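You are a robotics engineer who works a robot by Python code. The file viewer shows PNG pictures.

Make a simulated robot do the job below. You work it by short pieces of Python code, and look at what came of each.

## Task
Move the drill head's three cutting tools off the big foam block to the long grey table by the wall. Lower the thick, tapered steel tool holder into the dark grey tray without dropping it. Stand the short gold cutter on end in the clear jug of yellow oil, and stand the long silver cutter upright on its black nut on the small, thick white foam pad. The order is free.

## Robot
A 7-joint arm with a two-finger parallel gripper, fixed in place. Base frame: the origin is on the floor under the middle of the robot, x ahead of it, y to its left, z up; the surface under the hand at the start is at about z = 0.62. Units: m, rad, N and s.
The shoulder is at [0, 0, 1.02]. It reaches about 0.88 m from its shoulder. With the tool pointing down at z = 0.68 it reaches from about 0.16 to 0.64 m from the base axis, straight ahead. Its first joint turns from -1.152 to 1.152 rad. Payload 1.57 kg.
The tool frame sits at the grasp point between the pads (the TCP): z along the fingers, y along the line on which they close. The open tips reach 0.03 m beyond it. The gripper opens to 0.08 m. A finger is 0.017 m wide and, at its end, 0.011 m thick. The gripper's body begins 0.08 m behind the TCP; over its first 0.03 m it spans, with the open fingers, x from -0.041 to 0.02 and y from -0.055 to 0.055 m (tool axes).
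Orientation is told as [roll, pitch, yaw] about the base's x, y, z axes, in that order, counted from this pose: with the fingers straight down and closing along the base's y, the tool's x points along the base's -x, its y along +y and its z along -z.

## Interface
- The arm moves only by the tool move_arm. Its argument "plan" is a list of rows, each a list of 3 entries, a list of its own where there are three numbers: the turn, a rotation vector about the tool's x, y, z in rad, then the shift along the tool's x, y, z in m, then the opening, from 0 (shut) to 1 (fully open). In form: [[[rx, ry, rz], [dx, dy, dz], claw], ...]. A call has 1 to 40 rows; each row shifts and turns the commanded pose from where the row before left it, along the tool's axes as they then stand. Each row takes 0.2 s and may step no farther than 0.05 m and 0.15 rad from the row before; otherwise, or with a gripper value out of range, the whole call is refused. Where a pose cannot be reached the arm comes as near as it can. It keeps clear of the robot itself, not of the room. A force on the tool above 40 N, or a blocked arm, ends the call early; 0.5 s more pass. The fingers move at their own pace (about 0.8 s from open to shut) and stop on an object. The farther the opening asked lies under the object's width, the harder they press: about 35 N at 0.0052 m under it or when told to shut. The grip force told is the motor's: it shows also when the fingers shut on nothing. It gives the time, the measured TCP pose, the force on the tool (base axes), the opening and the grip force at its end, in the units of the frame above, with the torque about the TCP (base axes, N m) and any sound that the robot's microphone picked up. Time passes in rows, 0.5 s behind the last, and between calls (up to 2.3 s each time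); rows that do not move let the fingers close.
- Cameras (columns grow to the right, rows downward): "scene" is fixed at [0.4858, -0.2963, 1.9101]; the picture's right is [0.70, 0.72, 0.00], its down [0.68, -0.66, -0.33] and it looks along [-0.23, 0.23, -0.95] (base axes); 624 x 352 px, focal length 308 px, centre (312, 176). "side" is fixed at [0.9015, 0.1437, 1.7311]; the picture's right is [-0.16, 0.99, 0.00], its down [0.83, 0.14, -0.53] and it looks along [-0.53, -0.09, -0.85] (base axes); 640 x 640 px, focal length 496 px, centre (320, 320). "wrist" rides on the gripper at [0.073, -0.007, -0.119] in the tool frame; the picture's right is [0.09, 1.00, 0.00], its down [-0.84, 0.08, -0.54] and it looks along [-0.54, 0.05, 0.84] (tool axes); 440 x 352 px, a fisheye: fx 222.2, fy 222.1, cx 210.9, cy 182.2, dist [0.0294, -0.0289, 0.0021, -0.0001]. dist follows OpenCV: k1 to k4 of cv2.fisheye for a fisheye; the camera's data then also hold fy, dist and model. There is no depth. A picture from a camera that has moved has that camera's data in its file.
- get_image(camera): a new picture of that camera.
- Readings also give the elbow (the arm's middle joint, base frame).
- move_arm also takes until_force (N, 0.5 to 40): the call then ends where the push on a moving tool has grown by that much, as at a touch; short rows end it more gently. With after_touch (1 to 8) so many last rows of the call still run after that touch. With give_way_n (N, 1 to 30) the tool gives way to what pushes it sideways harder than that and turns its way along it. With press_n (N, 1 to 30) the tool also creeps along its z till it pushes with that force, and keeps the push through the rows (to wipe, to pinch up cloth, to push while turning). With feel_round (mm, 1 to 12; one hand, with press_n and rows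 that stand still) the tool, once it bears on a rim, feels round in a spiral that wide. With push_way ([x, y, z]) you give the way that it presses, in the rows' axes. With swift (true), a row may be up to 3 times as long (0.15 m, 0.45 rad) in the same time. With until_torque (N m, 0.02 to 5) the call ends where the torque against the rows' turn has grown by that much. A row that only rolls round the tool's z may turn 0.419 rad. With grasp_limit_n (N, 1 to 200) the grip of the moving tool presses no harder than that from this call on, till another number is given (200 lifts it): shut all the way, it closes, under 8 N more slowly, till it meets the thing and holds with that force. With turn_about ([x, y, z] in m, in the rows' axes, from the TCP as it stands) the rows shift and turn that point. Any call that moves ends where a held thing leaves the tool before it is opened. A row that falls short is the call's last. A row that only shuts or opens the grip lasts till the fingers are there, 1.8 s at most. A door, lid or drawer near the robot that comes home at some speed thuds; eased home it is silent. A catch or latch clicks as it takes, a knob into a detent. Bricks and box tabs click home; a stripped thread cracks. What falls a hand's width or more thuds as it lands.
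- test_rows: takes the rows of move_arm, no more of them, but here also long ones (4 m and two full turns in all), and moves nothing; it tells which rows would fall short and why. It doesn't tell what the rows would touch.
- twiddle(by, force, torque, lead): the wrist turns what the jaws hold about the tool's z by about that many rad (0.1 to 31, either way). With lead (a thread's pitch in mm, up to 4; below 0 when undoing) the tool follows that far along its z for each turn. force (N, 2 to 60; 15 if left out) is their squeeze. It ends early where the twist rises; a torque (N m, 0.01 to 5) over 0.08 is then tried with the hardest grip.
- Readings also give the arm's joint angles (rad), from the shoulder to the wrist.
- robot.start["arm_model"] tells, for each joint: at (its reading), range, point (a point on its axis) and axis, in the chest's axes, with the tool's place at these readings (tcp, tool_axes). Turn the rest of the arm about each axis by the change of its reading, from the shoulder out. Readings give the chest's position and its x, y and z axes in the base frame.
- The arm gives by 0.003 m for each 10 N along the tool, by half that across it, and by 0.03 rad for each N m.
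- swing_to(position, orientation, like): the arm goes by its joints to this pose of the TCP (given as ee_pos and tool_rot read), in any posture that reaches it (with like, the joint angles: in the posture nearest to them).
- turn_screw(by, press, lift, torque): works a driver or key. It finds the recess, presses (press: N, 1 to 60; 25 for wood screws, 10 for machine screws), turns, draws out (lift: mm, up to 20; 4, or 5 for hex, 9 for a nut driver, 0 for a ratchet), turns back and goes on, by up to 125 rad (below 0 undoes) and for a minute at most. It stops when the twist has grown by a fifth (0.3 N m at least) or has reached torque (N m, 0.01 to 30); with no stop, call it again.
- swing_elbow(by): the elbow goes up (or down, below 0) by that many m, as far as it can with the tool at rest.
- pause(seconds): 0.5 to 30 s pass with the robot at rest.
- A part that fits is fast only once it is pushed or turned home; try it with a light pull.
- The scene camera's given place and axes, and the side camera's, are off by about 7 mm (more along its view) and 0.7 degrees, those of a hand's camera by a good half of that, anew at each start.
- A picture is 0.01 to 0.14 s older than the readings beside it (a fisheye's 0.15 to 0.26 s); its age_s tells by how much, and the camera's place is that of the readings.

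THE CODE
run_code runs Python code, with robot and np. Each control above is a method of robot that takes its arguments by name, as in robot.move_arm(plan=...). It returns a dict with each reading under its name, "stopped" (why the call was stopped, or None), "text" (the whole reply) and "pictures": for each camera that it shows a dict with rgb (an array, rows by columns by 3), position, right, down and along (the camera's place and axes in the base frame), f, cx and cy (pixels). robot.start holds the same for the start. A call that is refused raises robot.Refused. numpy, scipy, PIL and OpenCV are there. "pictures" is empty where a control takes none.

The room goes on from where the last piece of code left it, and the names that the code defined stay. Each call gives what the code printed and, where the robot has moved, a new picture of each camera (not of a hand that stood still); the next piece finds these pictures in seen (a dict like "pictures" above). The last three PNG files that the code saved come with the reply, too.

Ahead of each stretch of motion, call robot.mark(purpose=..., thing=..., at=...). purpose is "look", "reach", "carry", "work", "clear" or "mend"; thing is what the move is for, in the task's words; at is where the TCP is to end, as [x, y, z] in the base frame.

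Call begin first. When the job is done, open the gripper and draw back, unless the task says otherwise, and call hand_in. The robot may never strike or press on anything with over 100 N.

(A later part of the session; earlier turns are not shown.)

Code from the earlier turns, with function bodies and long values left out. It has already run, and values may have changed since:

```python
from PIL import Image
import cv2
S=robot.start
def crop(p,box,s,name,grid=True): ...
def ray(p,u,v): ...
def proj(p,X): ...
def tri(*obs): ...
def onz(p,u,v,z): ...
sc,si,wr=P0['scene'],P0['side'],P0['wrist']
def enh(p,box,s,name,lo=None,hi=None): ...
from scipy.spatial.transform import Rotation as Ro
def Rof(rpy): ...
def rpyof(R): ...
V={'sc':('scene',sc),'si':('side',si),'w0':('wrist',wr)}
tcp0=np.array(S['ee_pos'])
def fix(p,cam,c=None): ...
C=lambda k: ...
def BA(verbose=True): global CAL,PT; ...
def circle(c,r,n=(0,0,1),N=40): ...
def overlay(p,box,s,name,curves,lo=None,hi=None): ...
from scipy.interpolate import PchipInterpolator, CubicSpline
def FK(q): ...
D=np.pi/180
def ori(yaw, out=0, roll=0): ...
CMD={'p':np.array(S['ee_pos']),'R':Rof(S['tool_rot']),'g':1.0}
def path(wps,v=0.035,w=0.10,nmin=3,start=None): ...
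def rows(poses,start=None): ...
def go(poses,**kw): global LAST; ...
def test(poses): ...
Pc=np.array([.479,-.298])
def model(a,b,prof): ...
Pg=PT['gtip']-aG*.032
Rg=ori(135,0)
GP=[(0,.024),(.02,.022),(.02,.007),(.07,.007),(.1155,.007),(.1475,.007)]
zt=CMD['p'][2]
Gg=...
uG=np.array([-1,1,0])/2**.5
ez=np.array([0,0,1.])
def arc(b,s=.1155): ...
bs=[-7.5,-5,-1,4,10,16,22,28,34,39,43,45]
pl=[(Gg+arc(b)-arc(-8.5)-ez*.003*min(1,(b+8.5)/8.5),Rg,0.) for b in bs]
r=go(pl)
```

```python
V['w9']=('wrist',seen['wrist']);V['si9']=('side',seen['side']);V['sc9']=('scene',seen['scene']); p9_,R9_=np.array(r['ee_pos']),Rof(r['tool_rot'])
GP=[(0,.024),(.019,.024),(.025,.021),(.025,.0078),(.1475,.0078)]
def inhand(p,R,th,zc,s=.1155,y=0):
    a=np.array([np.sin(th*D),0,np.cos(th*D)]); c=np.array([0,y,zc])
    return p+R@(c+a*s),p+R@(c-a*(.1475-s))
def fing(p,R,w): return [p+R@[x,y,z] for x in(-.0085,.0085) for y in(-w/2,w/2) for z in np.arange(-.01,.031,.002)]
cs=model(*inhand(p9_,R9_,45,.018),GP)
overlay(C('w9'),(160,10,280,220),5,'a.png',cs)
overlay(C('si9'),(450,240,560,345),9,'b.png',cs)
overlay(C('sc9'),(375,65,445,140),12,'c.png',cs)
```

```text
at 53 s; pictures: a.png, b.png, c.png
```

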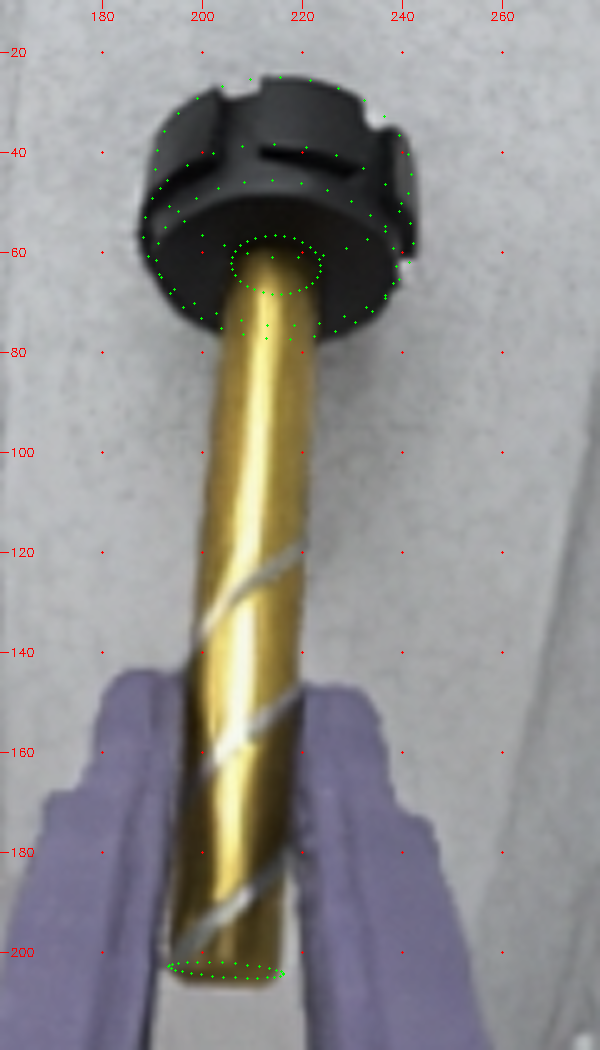

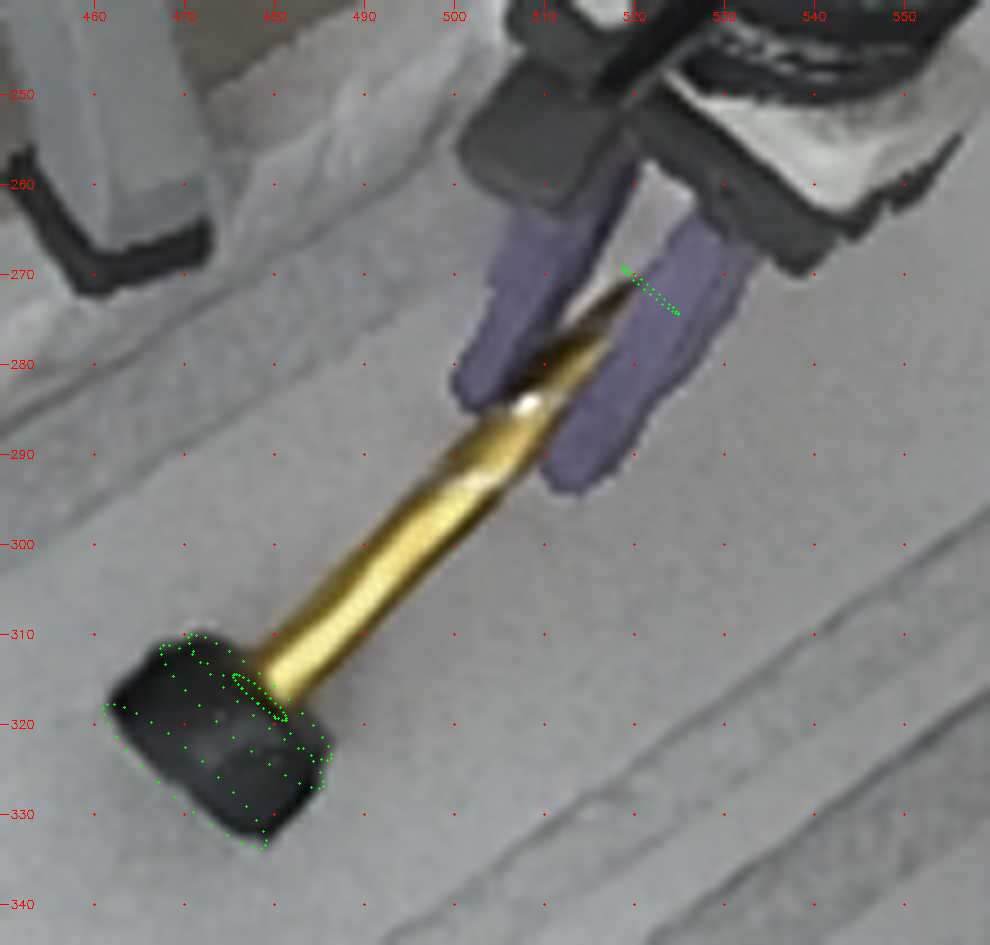

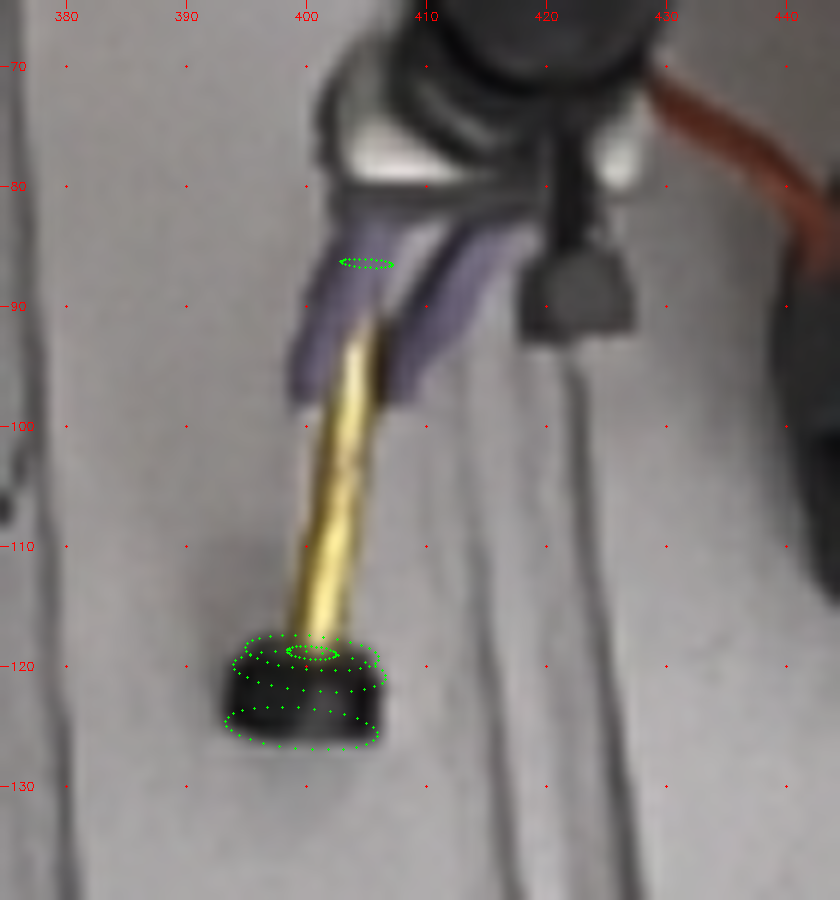

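```python
bs=[47,51,56,60,63,65]
pl=[(Gg+arc(b)-arc(-8.5)-ez*.003,Rg,0.) for b in bs]
robot.mark(purpose="carry",thing="short gold cutter",at=pl[-1][0].tolist())
r=go(pl)
if not r['stopped']: r=go([pl[-1]]*2,grasp_limit_n=200)
p10_,R10_=np.array(r['ee_pos']),Rof(r['tool_rot'])
for k,c in(('w10','wrist'),('si10','side'),('sc10','scene')): V[k]=(c,robot.get_image(camera=c)['pictures'][c])
cs=model(*inhand(p10_,R10_,25,.017),GP)
overlay(C('w10'),(160,10,280,220),5,'a.png',cs)
overlay(C('si10'),(440,240,550,345),9,'b.png',cs)
overlay(C('sc10'),(375,65,445,140),12,'c.png',cs)
```

```text
t: 54.2
ee_pos: [0.292, 0.3892, 0.9603]
tool_rot: [0.002, 0.0, 2.353]
wrist_force: [0.1, 0.5, 1.3]
ft_torque: [0.01, 0.05, -0.01]
grip_width: 0.0159
gripper_force: 3.3
joint angles: [-0.929, 0.421, 0.332, 1.353, 0.0, 1.038, -1.424]
elbow: [0.1328, 0.1801, 1.3048]
joints allow a turn about the tool's z of: [4.363, -1.571]
chest position: [0.0006, 0.0002, 1.0201]
chest axes: [[1.0, 0.0, 0.0], [0.0, 1.0, 0.0], [0.0, 0.0, 1.0]]
err [ 0.0013 -0.0007 -0.0008] [-0.001  0.001 -0.003]
t: 55.2
ee_pos: [0.2922, 0.389, 0.9604]
tool_rot: [0.002, 0.002, 2.353]
wrist_force: [-0.7, -0.1, -2.5]
mean force: [0.15, -0.23, -0.16]
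ft_torque: [0.02, 0.05, 0.05]
grip_width: 0.0154
gripper_force: 35.1
joint angles: [-0.929, 0.421, 0.332, 1.353, -0.002, 1.038, -1.424]
elbow: [0.1328, 0.1801, 1.3048]
joints allow a turn about the tool's z of: [4.363, -1.571]
chest position: [0.0006, 0.0002, 1.0201]
chest axes: [[1.0, 0.0, 0.0], [0.0, 1.0, 0.0], [0.0, 0.0, 1.0]]
err [ 0.0015 -0.0009 -0.0007] [-0.003  0.    -0.003]
at 55 s; pictures: scene, wrist, side, a.png, b.png, c.png
```

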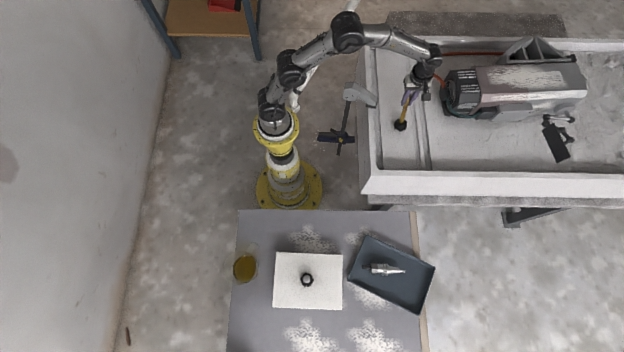

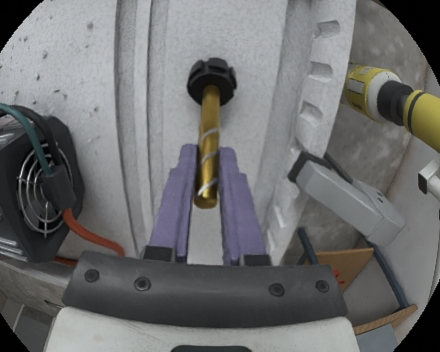

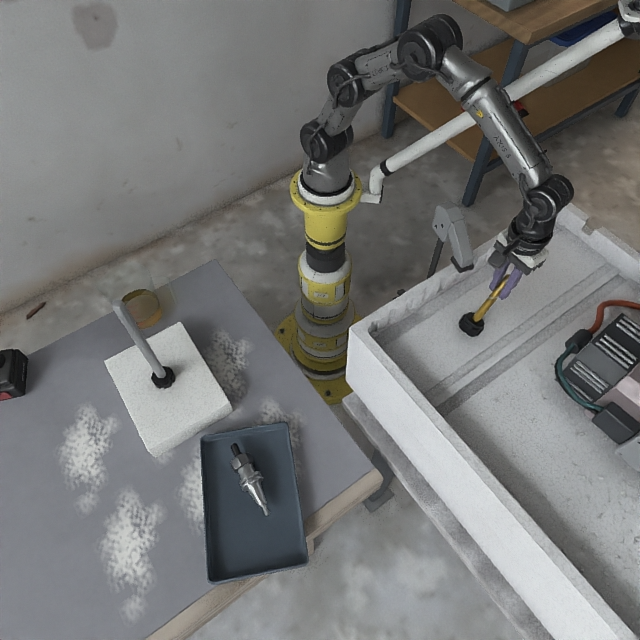

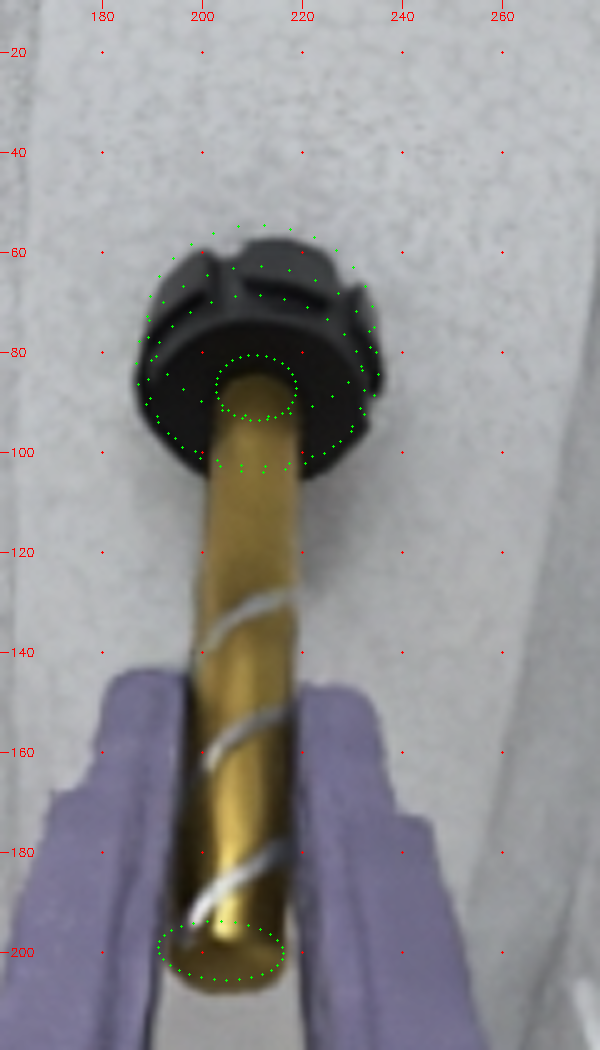

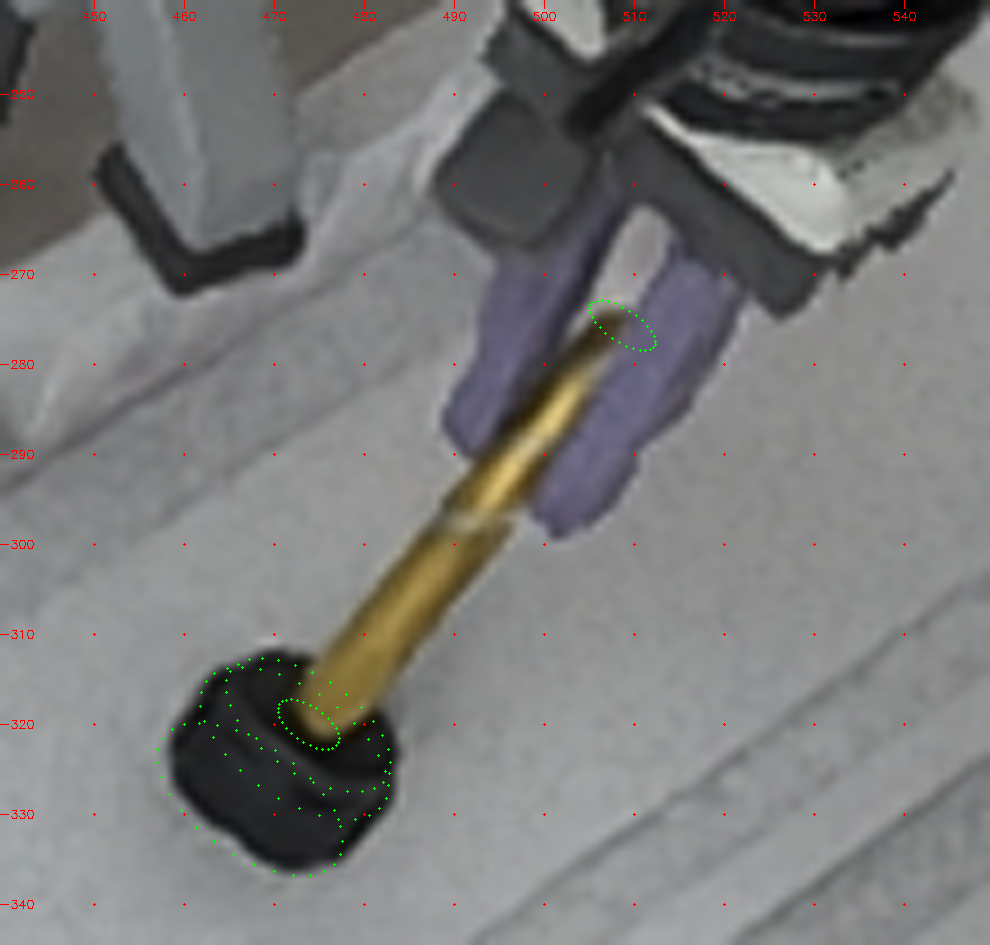

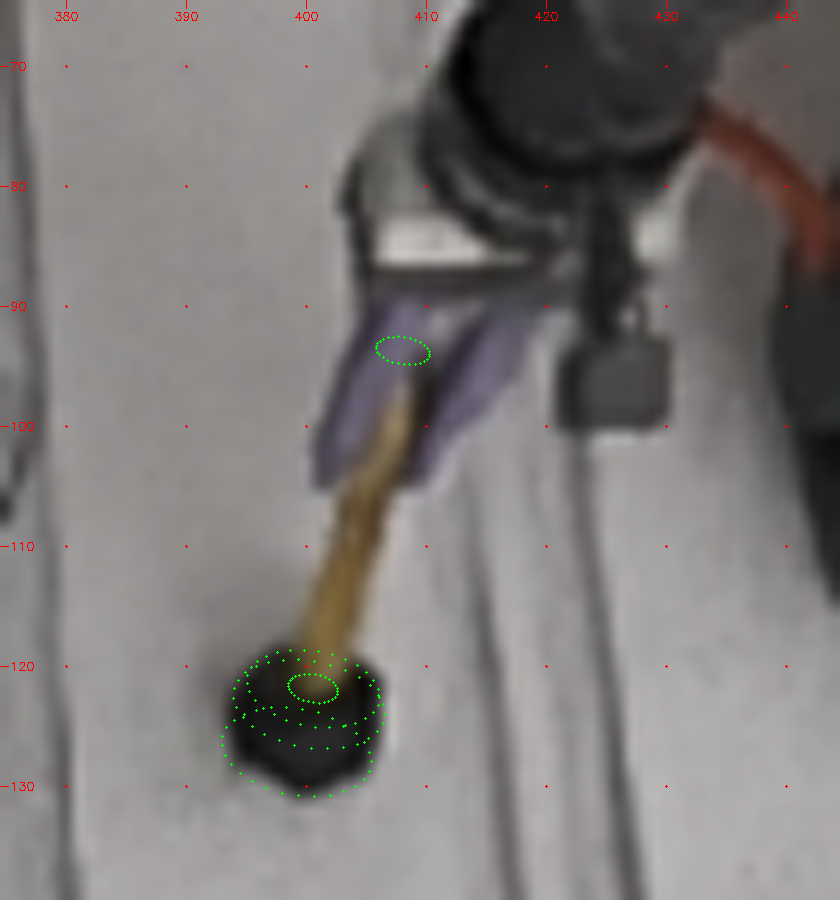

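```python
J=[.278,-.449]
jm=lambda J:[circle(list(J)+[.62],.048),circle(list(J)+[.765],.059)]
overlay(C('si'),(70,220,200,340),8,'a.png',jm(J),70,160)
overlay(C('sc'),(210,225,290,305),12,'b.png',jm(J),70,170)
overlay(C('w0'),(40,5,130,85),11,'c.png',jm(J),70,170)
TH=24.5; NUT=np.array([.046,0,.122]); Rj=ori(-58,TH)
def tcpfor(n,R): return np.array(n)-R@NUT
W=[([.335,.345,.90],ori(130,8)),([.39,.24,.975],ori(92,20)),([.42,.0,1.0],ori(28,TH)),([.345,-.25,.99],ori(-32,TH)),(J+[.86],Rj),(J+[.795],Rj)]
pl=path([(tcpfor(n,R),R,0) for n,R in W],v=.04,w=.125)
rr=rows(pl);print(len(pl),max(np.linalg.norm(a[0]) for a in rr),max(np.linalg.norm(a[1]) for a in rr))
for p,R,g in pl[::2]: print(p.round(3),(p+R@NUT).round(3),(rpyof(R)/D).round(0))
```

```text
35 1.3926050788745035 0.04946599214986602
[0.294 0.388 0.971] [0.325 0.357 0.848] [  0.  -1. 135.]
[0.314 0.369 1.023] [0.333 0.347 0.896] [  0.  -8. 131.]
[0.345 0.332 1.063] [0.356 0.318 0.934] [ -1. -13. 120.]
[0.375 0.284 1.092] [0.379 0.278 0.962] [ -1. -17. 105.]
[0.391 0.234 1.107] [0.391 0.233 0.976] [  0. -20.  90.]
[0.399 0.182 1.116] [0.399 0.186 0.985] [  1. -22.  76.]
[0.406 0.127 1.123] [0.408 0.134 0.992] [  1. -24.  61.]
[0.41  0.071 1.128] [0.416 0.077 0.997] [  0. -24.  47.]
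[0.412 0.014 1.13 ] [0.42  0.019 1.   ] [ -0. -25.  33.]
[ 0.409 -0.042  1.13 ] [ 0.416 -0.04   1.   ] [ -0. -24.  17.]
[ 0.394 -0.099  1.128] [ 0.401 -0.1    0.998] [ -0. -24.  -2.]
[ 0.371 -0.156  1.126] [ 0.379 -0.16   0.996] [ -0. -24. -19.]
[ 0.348 -0.215  1.122] [ 0.355 -0.22   0.992] [ -0. -24. -30.]
[ 0.326 -0.281  1.113] [ 0.33  -0.292  0.983] [ -5. -23.  -6.]
[ 0.299 -0.365  1.077] [ 0.324 -0.392  0.952] [ -1.  -4. 132.]
[ 0.277 -0.43   1.022] [ 0.289 -0.434  0.892] [  5. -23. -87.]
[ 0.273 -0.442  0.96 ] [ 0.278 -0.449  0.83 ] [  0. -25. -58.]
[ 0.273 -0.442  0.925] [ 0.278 -0.449  0.795] [  0. -25. -58.]
at 55 s; pictures: a.png, b.png, c.png
```

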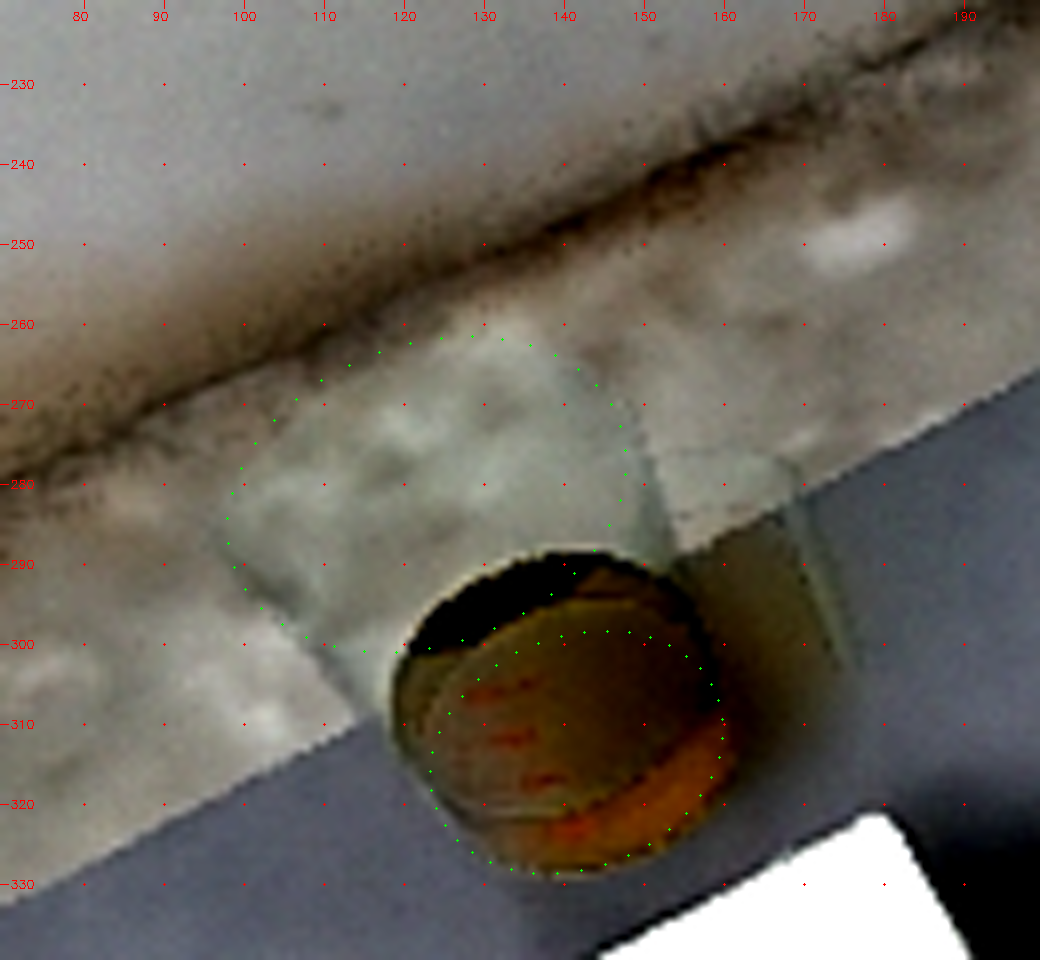

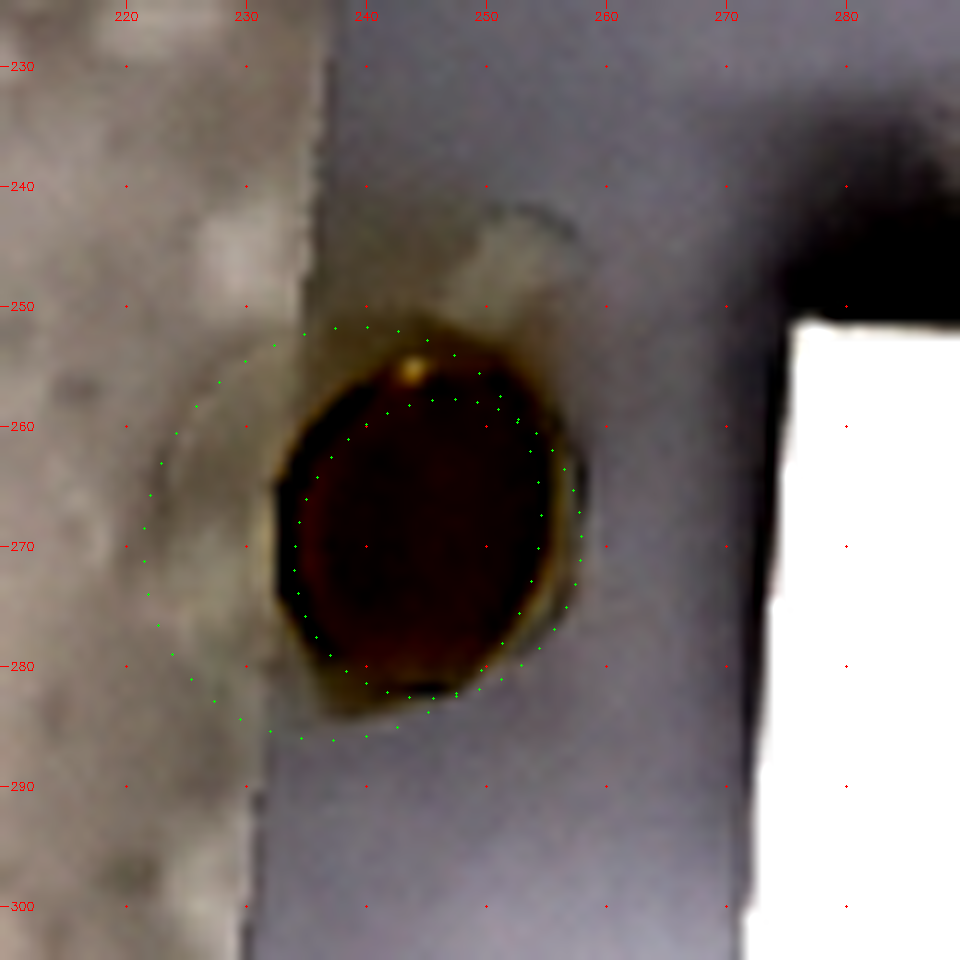

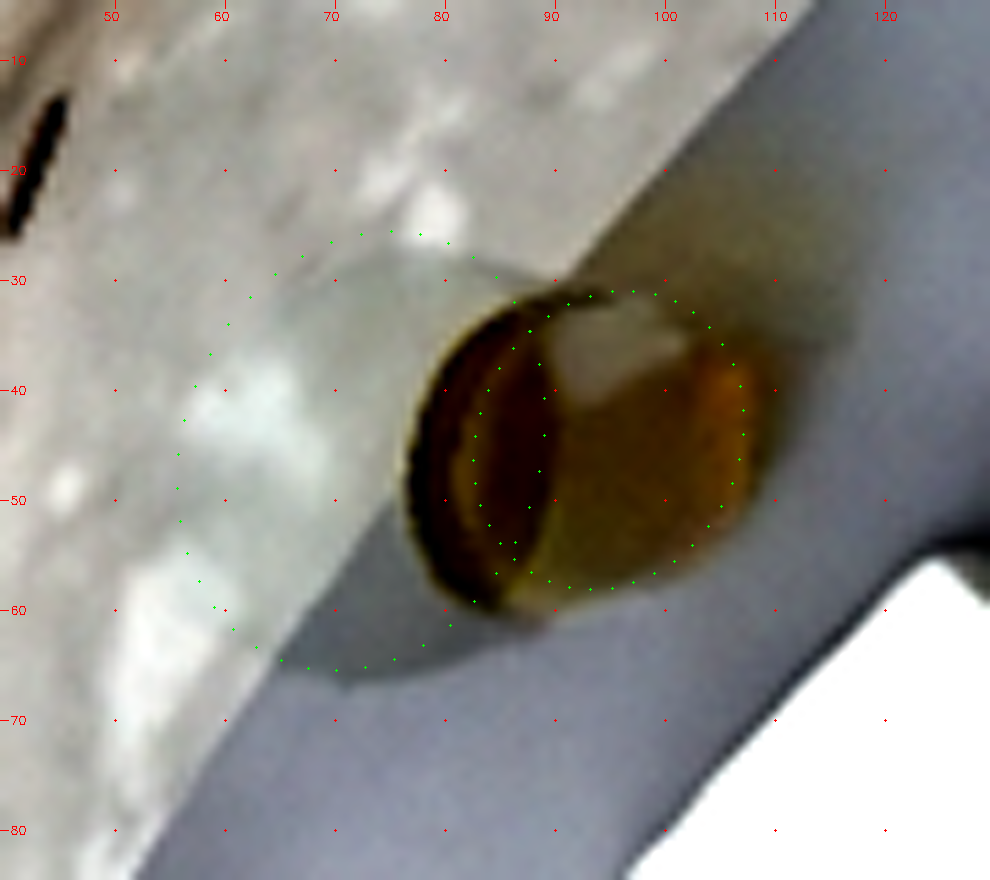

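```python
def path(wps,v=0.035,w=0.10,nmin=3,start=None):
    st=start or CMD
    ps=np.array([st['p']]+[np.array(a[0],float) for a in wps]); Rs=[st['R']]+[a[1] for a in wps]; gs=[st['g']]+[a[2] for a in wps]
    e=np.unwrap(np.array([rpyof(R) for R in Rs]),axis=0)
    d=[max(np.linalg.norm(ps[i+1]-ps[i])/v,Ro.from_matrix(Rs[i+1]@Rs[i].T).magnitude()/w,1e-3) for i in range(len(wps))]
    s=np.r_[0,np.cumsum(d)]; f=PchipInterpolator(s,np.c_[ps,e,gs])
    n=max(nmin,int(np.ceil(s[-1]+2.4)))
    k=np.arange(n); sp=np.minimum(1,np.minimum(k+.7,n-k-.3)/3.); u=np.cumsum(sp)/sp.sum()*s[-1]
    return [(y[:3],Rof(y[3:6]),float(np.clip(y[6],0,1))) for y in f(u)]
J=[.278,-.448]
W=[([.335,.345,.90],ori(130,8)),([.39,.24,.975],ori(92,20)),([.42,.0,1.0],ori(28,TH)),([.345,-.25,.99],ori(-32,TH)),(J+[.86],Rj),(J+[.795],Rj)]
pl=path([(tcpfor(n,R),R,0) for n,R in W],v=.037,w=.118)
rr=rows(pl);mx=(max(np.linalg.norm(a[0]) for a in rr),max(np.linalg.norm(a[1]) for a in rr));print(len(pl),mx)
print('nearest to silver',min(np.linalg.norm((p+R@NUT)[:2]-Pc) for p,R,g in pl))
t=robot.test_rows(plan=rows(pl+[(tcpfor(J+[.615],Rj),Rj,0.)]))['text'];print(t)
if 'every row is in reach' in t and mx[0]<.15 and mx[1]<.05:
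    robot.mark(purpose="carry",thing="short gold cutter",at=tcpfor(J+[.625],Rj).tolist())
    r=go(pl)
```

```text
37 (np.float64(0.13418808930847298), np.float64(0.045667860150218315))
nearest to silver 0.14315570154932405
every row is in reach
t: 63.0
ee_pos: [0.2733, -0.439, 0.9198]
tool_rot: [-0.004, -0.433, -1.01]
wrist_force: [0.1, 0.6, -2.0]
ft_torque: [0.0, 0.04, 0.0]
grip_width: 0.0154
gripper_force: 34.8
joint angles: [1.016, 0.272, 0.513, 1.581, -0.002, 0.342, -0.005]
elbow: [0.1075, -0.17, 1.3081]
joints allow a turn about the tool's z of: [2.967, -2.967]
chest position: [0.0006, 0.0002, 1.0201]
chest axes: [[1.0, 0.0, 0.0], [0.0, 1.0, 0.0], [0.0, 0.0, 1.0]]
err [-0.0001  0.0016 -0.0053] [-0.007  0.     0.001]
at 63 s; pictures: scene, wrist, side
```

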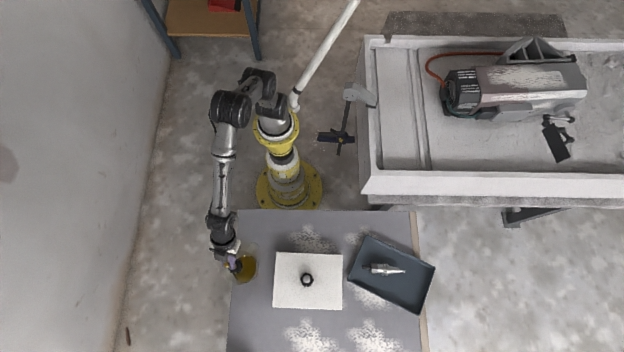

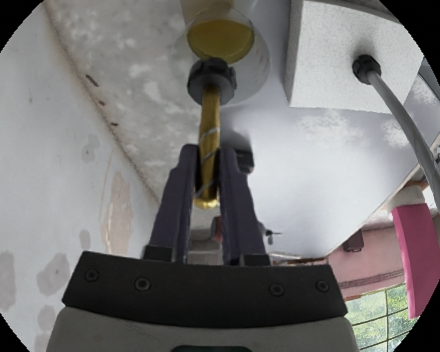

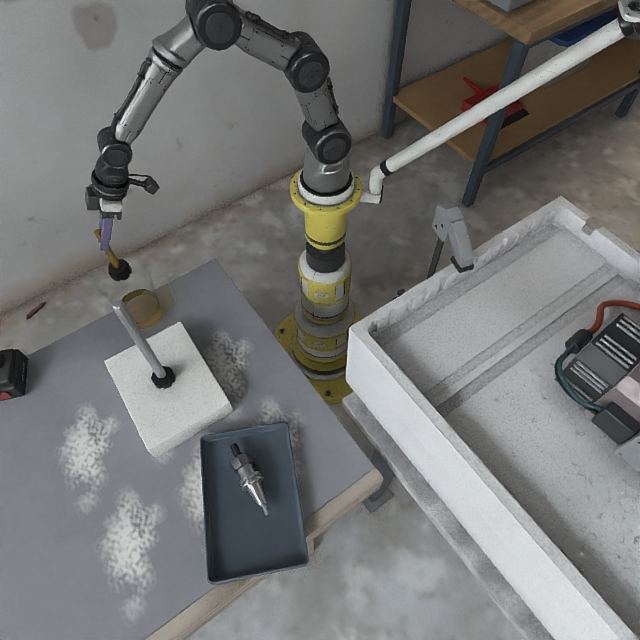

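```python
V['w11']=('wrist',seen['wrist']);V['si11']=('side',seen['side']);V['sc11']=('scene',seen['scene'])
def tool_from_cam(p):
    M=np.array([p['right'],p['down'],p['along']]).T; M0=np.array([wr['right'],wr['down'],wr['along']]).T; Rs0=Rof(S['tool_rot'])
    R=M@M0.T@Rs0; return p['position']-R@Rs0.T@(wr['position']-tcp0),R
p11_,R11_=tool_from_cam(seen['wrist']);print(p11_,rpyof(R11_),CMD['p'])
aT=np.array([np.sin(TH*D),0,np.cos(TH*D)])
cs=model(p11_+R11_@NUT,p11_+R11_@(NUT-aT*.1475),GP)+jm(J)
overlay(C('w11'),(150,0,290,215),5,'a.png',cs,30,190)
overlay(C('si11'),(75,200,185,335),8,'b.png',cs,20,170)
```

```text
[ 0.27405452 -0.43950643  0.92053285] [-0.00185045 -0.42970833 -1.00969405] [ 0.2733715  -0.44059285  0.92509116]
at 63 s; pictures: a.png, b.png
```

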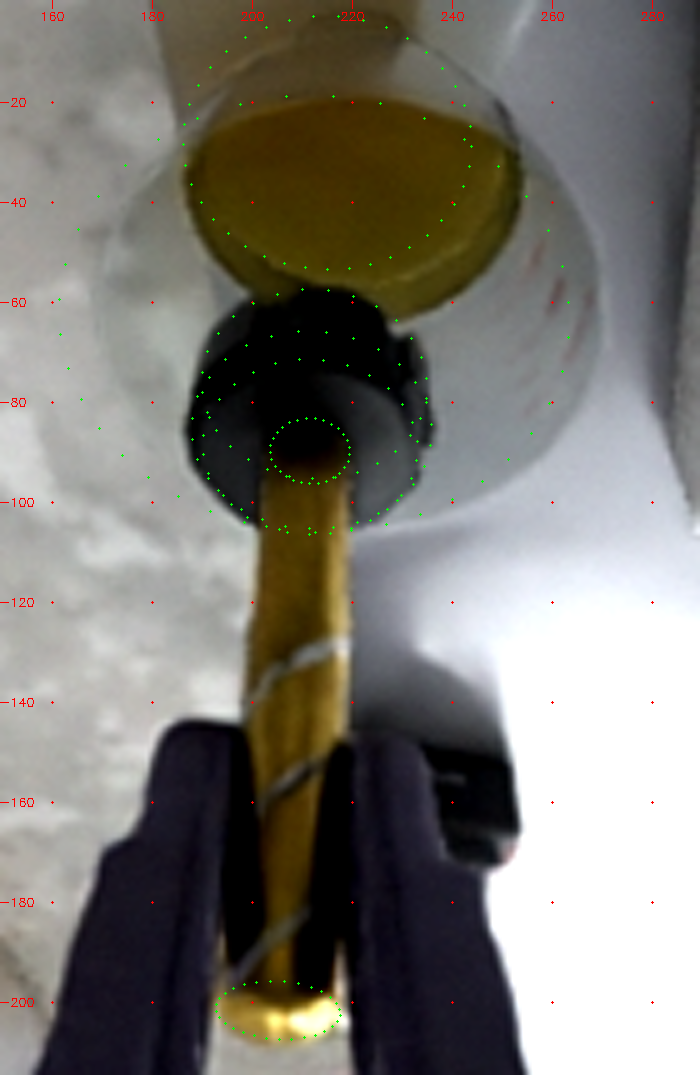

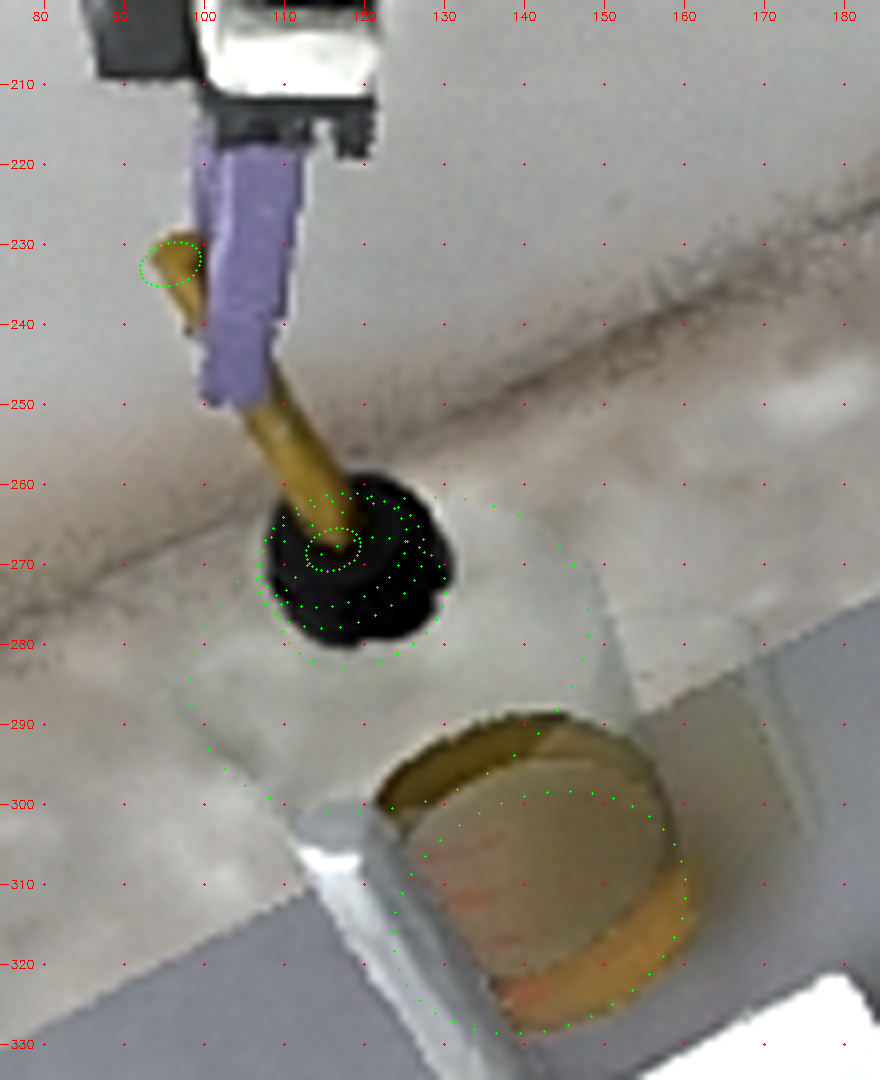

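```python
J=[.2858,-.4455]
r=go(path([(tcpfor(J+[.75],Rj),Rj,0),(tcpfor(J+[.68],Rj),Rj,0)],v=.017))
if not r['stopped']:
    r=go([(tcpfor(J+[z],Rj),Rj,0.) for z in list(np.arange(.675,.644,-.005))+list(np.arange(.642,.611,-.003))],until_force=3)
    print('nut',np.array(r['ee_pos'])+Rof(r['tool_rot'])@NUT)
```

```text
t: 65.4
ee_pos: [0.2819, -0.4391, 0.8081]
tool_rot: [-0.004, -0.433, -1.01]
wrist_force: [0.4, -0.3, -1.6]
ft_torque: [-0.01, 0.01, 0.01]
grip_width: 0.0154
gripper_force: 35.3
joint angles: [0.997, 0.45, 0.644, 1.524, -0.093, 0.091, 0.103]
elbow: [0.1395, -0.2151, 1.246]
joints allow a turn about the tool's z of: [2.967, -5.76]
chest position: [0.0006, 0.0002, 1.0201]
chest axes: [[1.0, 0.0, 0.0], [0.0, 1.0, 0.0], [0.0, 0.0, 1.0]]
err [ 0.0007 -0.001  -0.002 ] [-0.007  0.     0.001]
t: 69.0
ee_pos: [0.281, -0.4382, 0.7553]
tool_rot: [-0.004, -0.433, -1.01]
wrist_force: [0.4, -0.1, 0.7]
ft_torque: [0.05, 0.01, -0.03]
grip_width: 0.0154
gripper_force: 34.7
joint angles: [0.995, 0.475, 0.853, 1.346, -0.248, 0.037, 0.26]
elbow: [0.1485, -0.2309, 1.2047]
joints allow a turn about the tool's z of: [2.967, -5.76]
chest position: [0.0006, 0.0002, 1.0201]
chest axes: [[1.0, 0.0, 0.0], [0.0, 1.0, 0.0], [0.0, 0.0, 1.0]]
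stopped in row 16: the force on the tool changed by as much as was asked; the commanded pose now lies on the row's line, as far along as the tool got
err [-0.0002 -0.0001  0.0132] [-0.007  0.     0.001]
nut [ 0.28560516 -0.44644989  0.62525873]
at 69 s; pictures: scene, wrist, side
```

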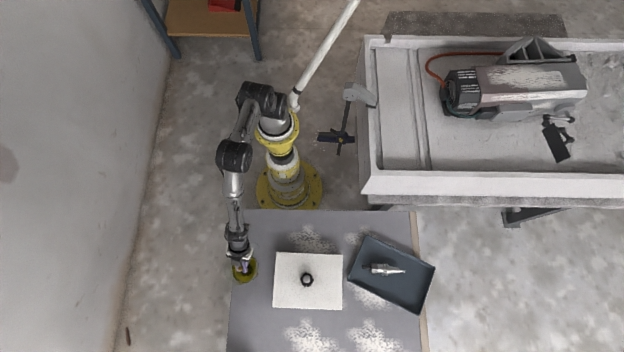

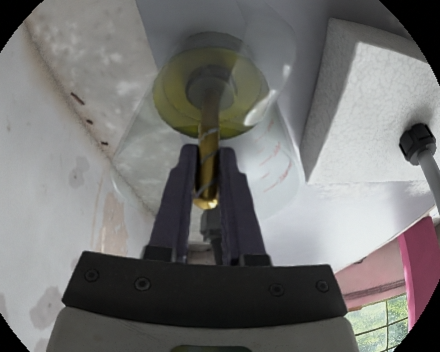

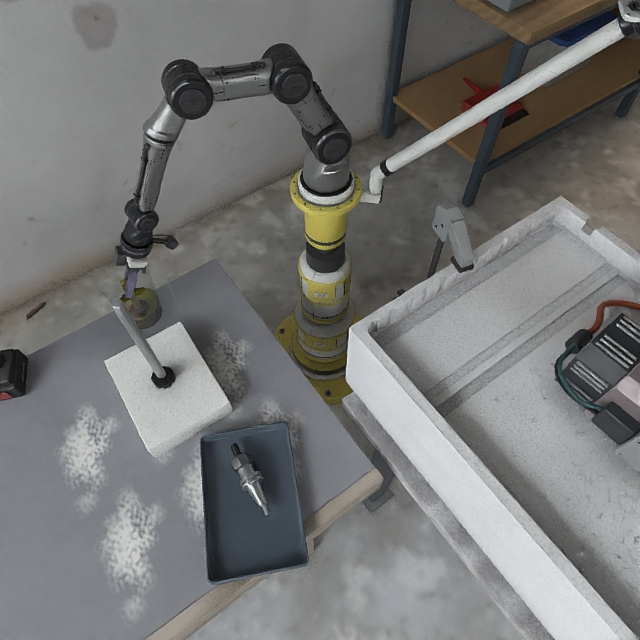

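```python
pc=tcpfor(J+[.625],Rj);pc[2]=r['ee_pos'][2];CMD.update(p=pc,R=Rj)
inw=np.array([-np.cos(-58*D),-np.sin(-58*D),0])
end=pc+inw*.05+ez*.19
robot.mark(purpose="clear",thing="short gold cutter",at=end.tolist())
r=go([(pc,Rj,.45)]+path([(pc+inw*.008+ez*.075,Rj,.45),(end,Rj,1.)],v=.025,start=dict(p=pc,R=Rj,g=.45)))
F={c:fix(robot.get_image(camera=c)['pictures'][c],c) for c in('wrist','side','scene')}
cs=model(np.array(J+[.625]),np.array(J+[.7725]),GP)+[circle(np.r_[Pc,z],.0105) for z in(.71,.994)]
overlay(F['side'],(85,250,325,600),3,'a.png',cs)
overlay(F['wrist'],(150,0,440,200),4,'b.png',cs)
Image.fromarray(cv2.resize(np.vstack([sc['rgb'][20:330,200:600],F['scene']['rgb'][20:330,200:600]]),None,fx=2,fy=2,interpolation=cv2.INTER_CUBIC)).save('c.png')
```

```text
t: 72.0
ee_pos: [0.2555, -0.3949, 0.943]
tool_rot: [-0.002, -0.43, -1.009]
wrist_force: [0.6, 0.2, 0.1]
ft_torque: [0.01, -0.02, 0.03]
grip_width: 0.0801
gripper_force: 0.1
joint angles: [0.995, 0.119, 0.525, 1.73, -0.026, 0.335, 0.038]
elbow: [0.0851, -0.1359, 1.3362]
joints allow a turn about the tool's z of: [2.967, -2.967]
chest position: [0.0006, 0.0002, 1.0201]
chest axes: [[1.0, 0.0, 0.0], [0.0, 1.0, 0.0], [0.0, 0.0, 1.0]]
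err [ 0.0008  0.0008 -0.0023] [-0.003  0.     0.002]
at 72 s; pictures: scene, wrist, side, a.png, b.png, c.png
```

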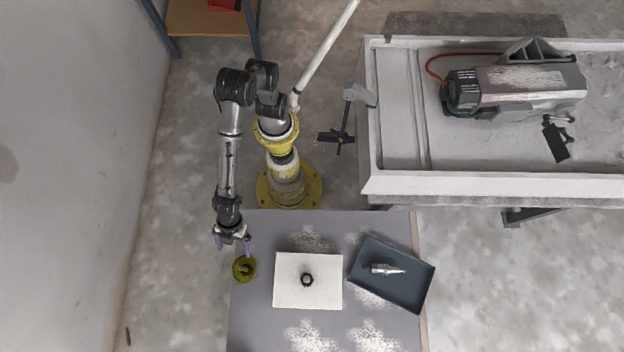

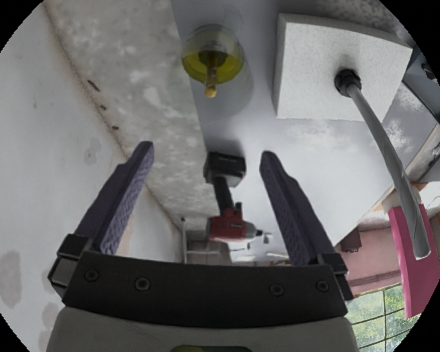

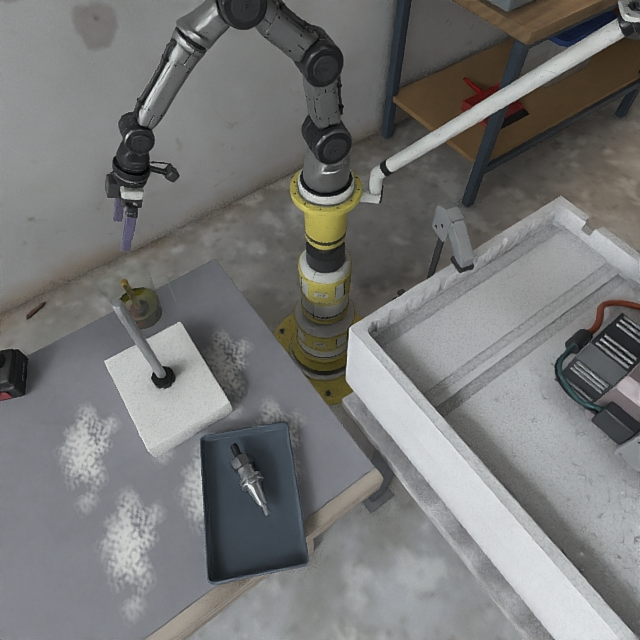

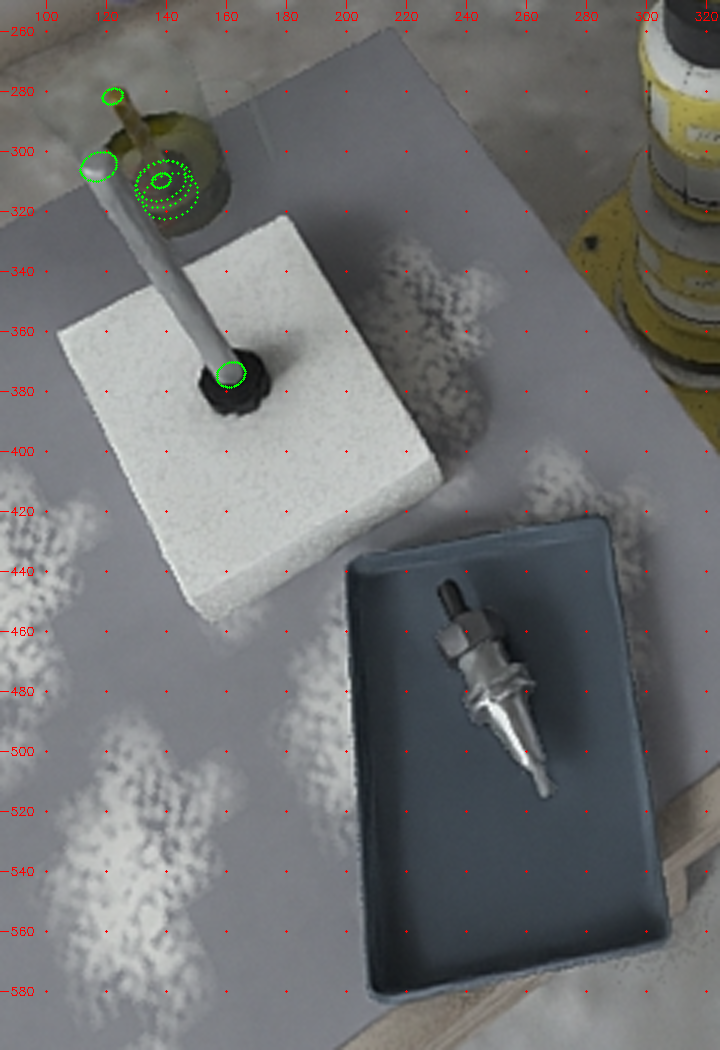

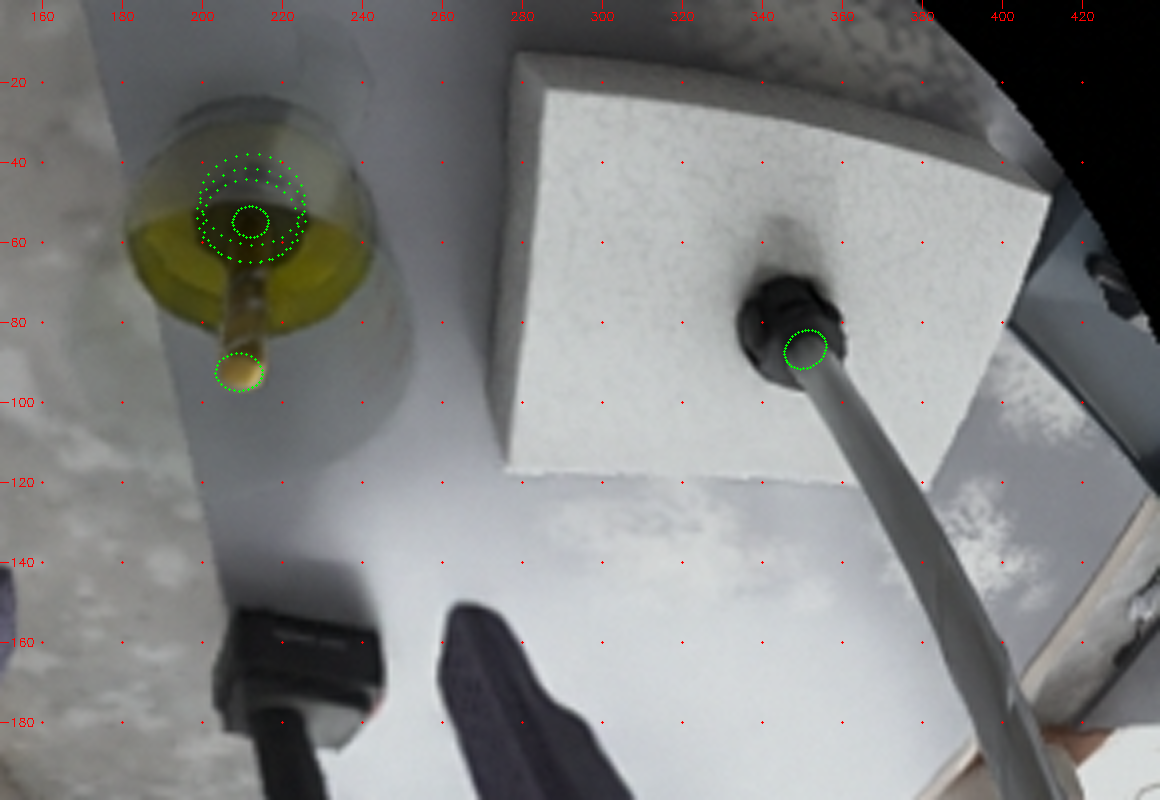

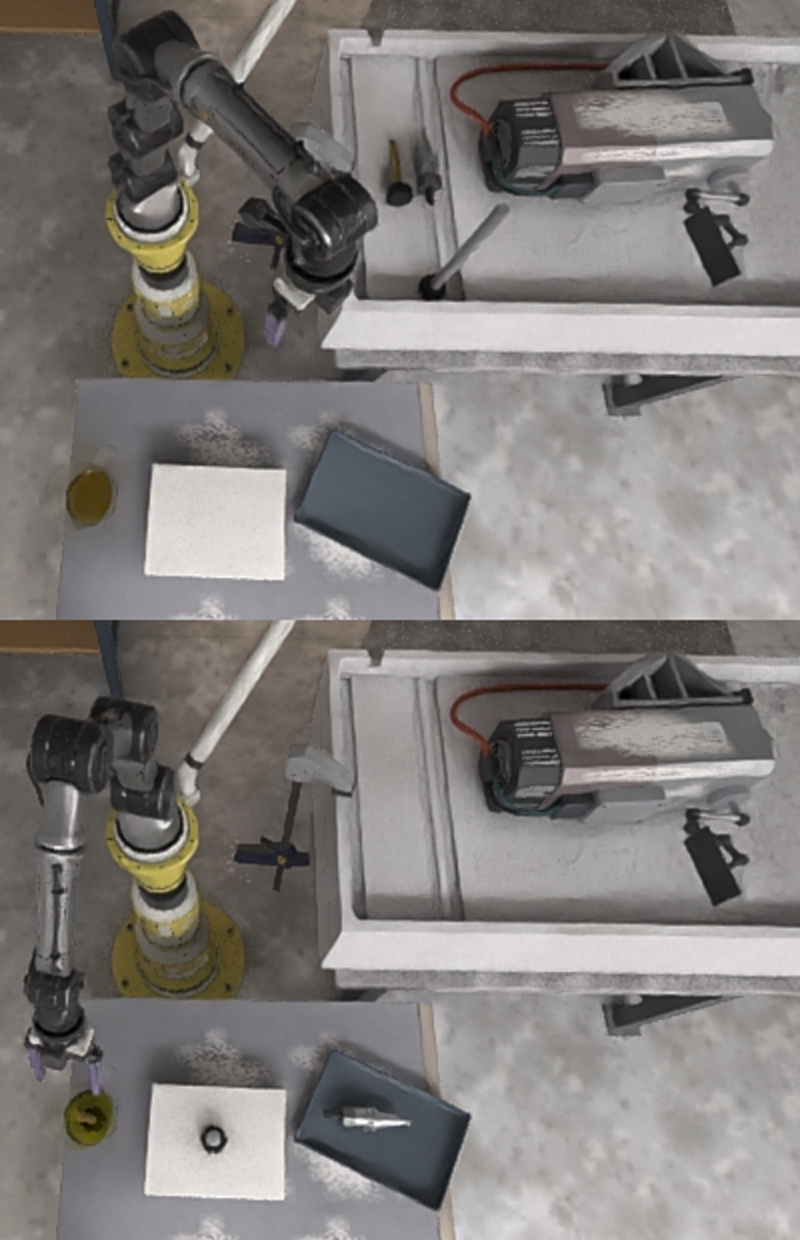

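Request:
hand_in()

```text
Handed in.
```

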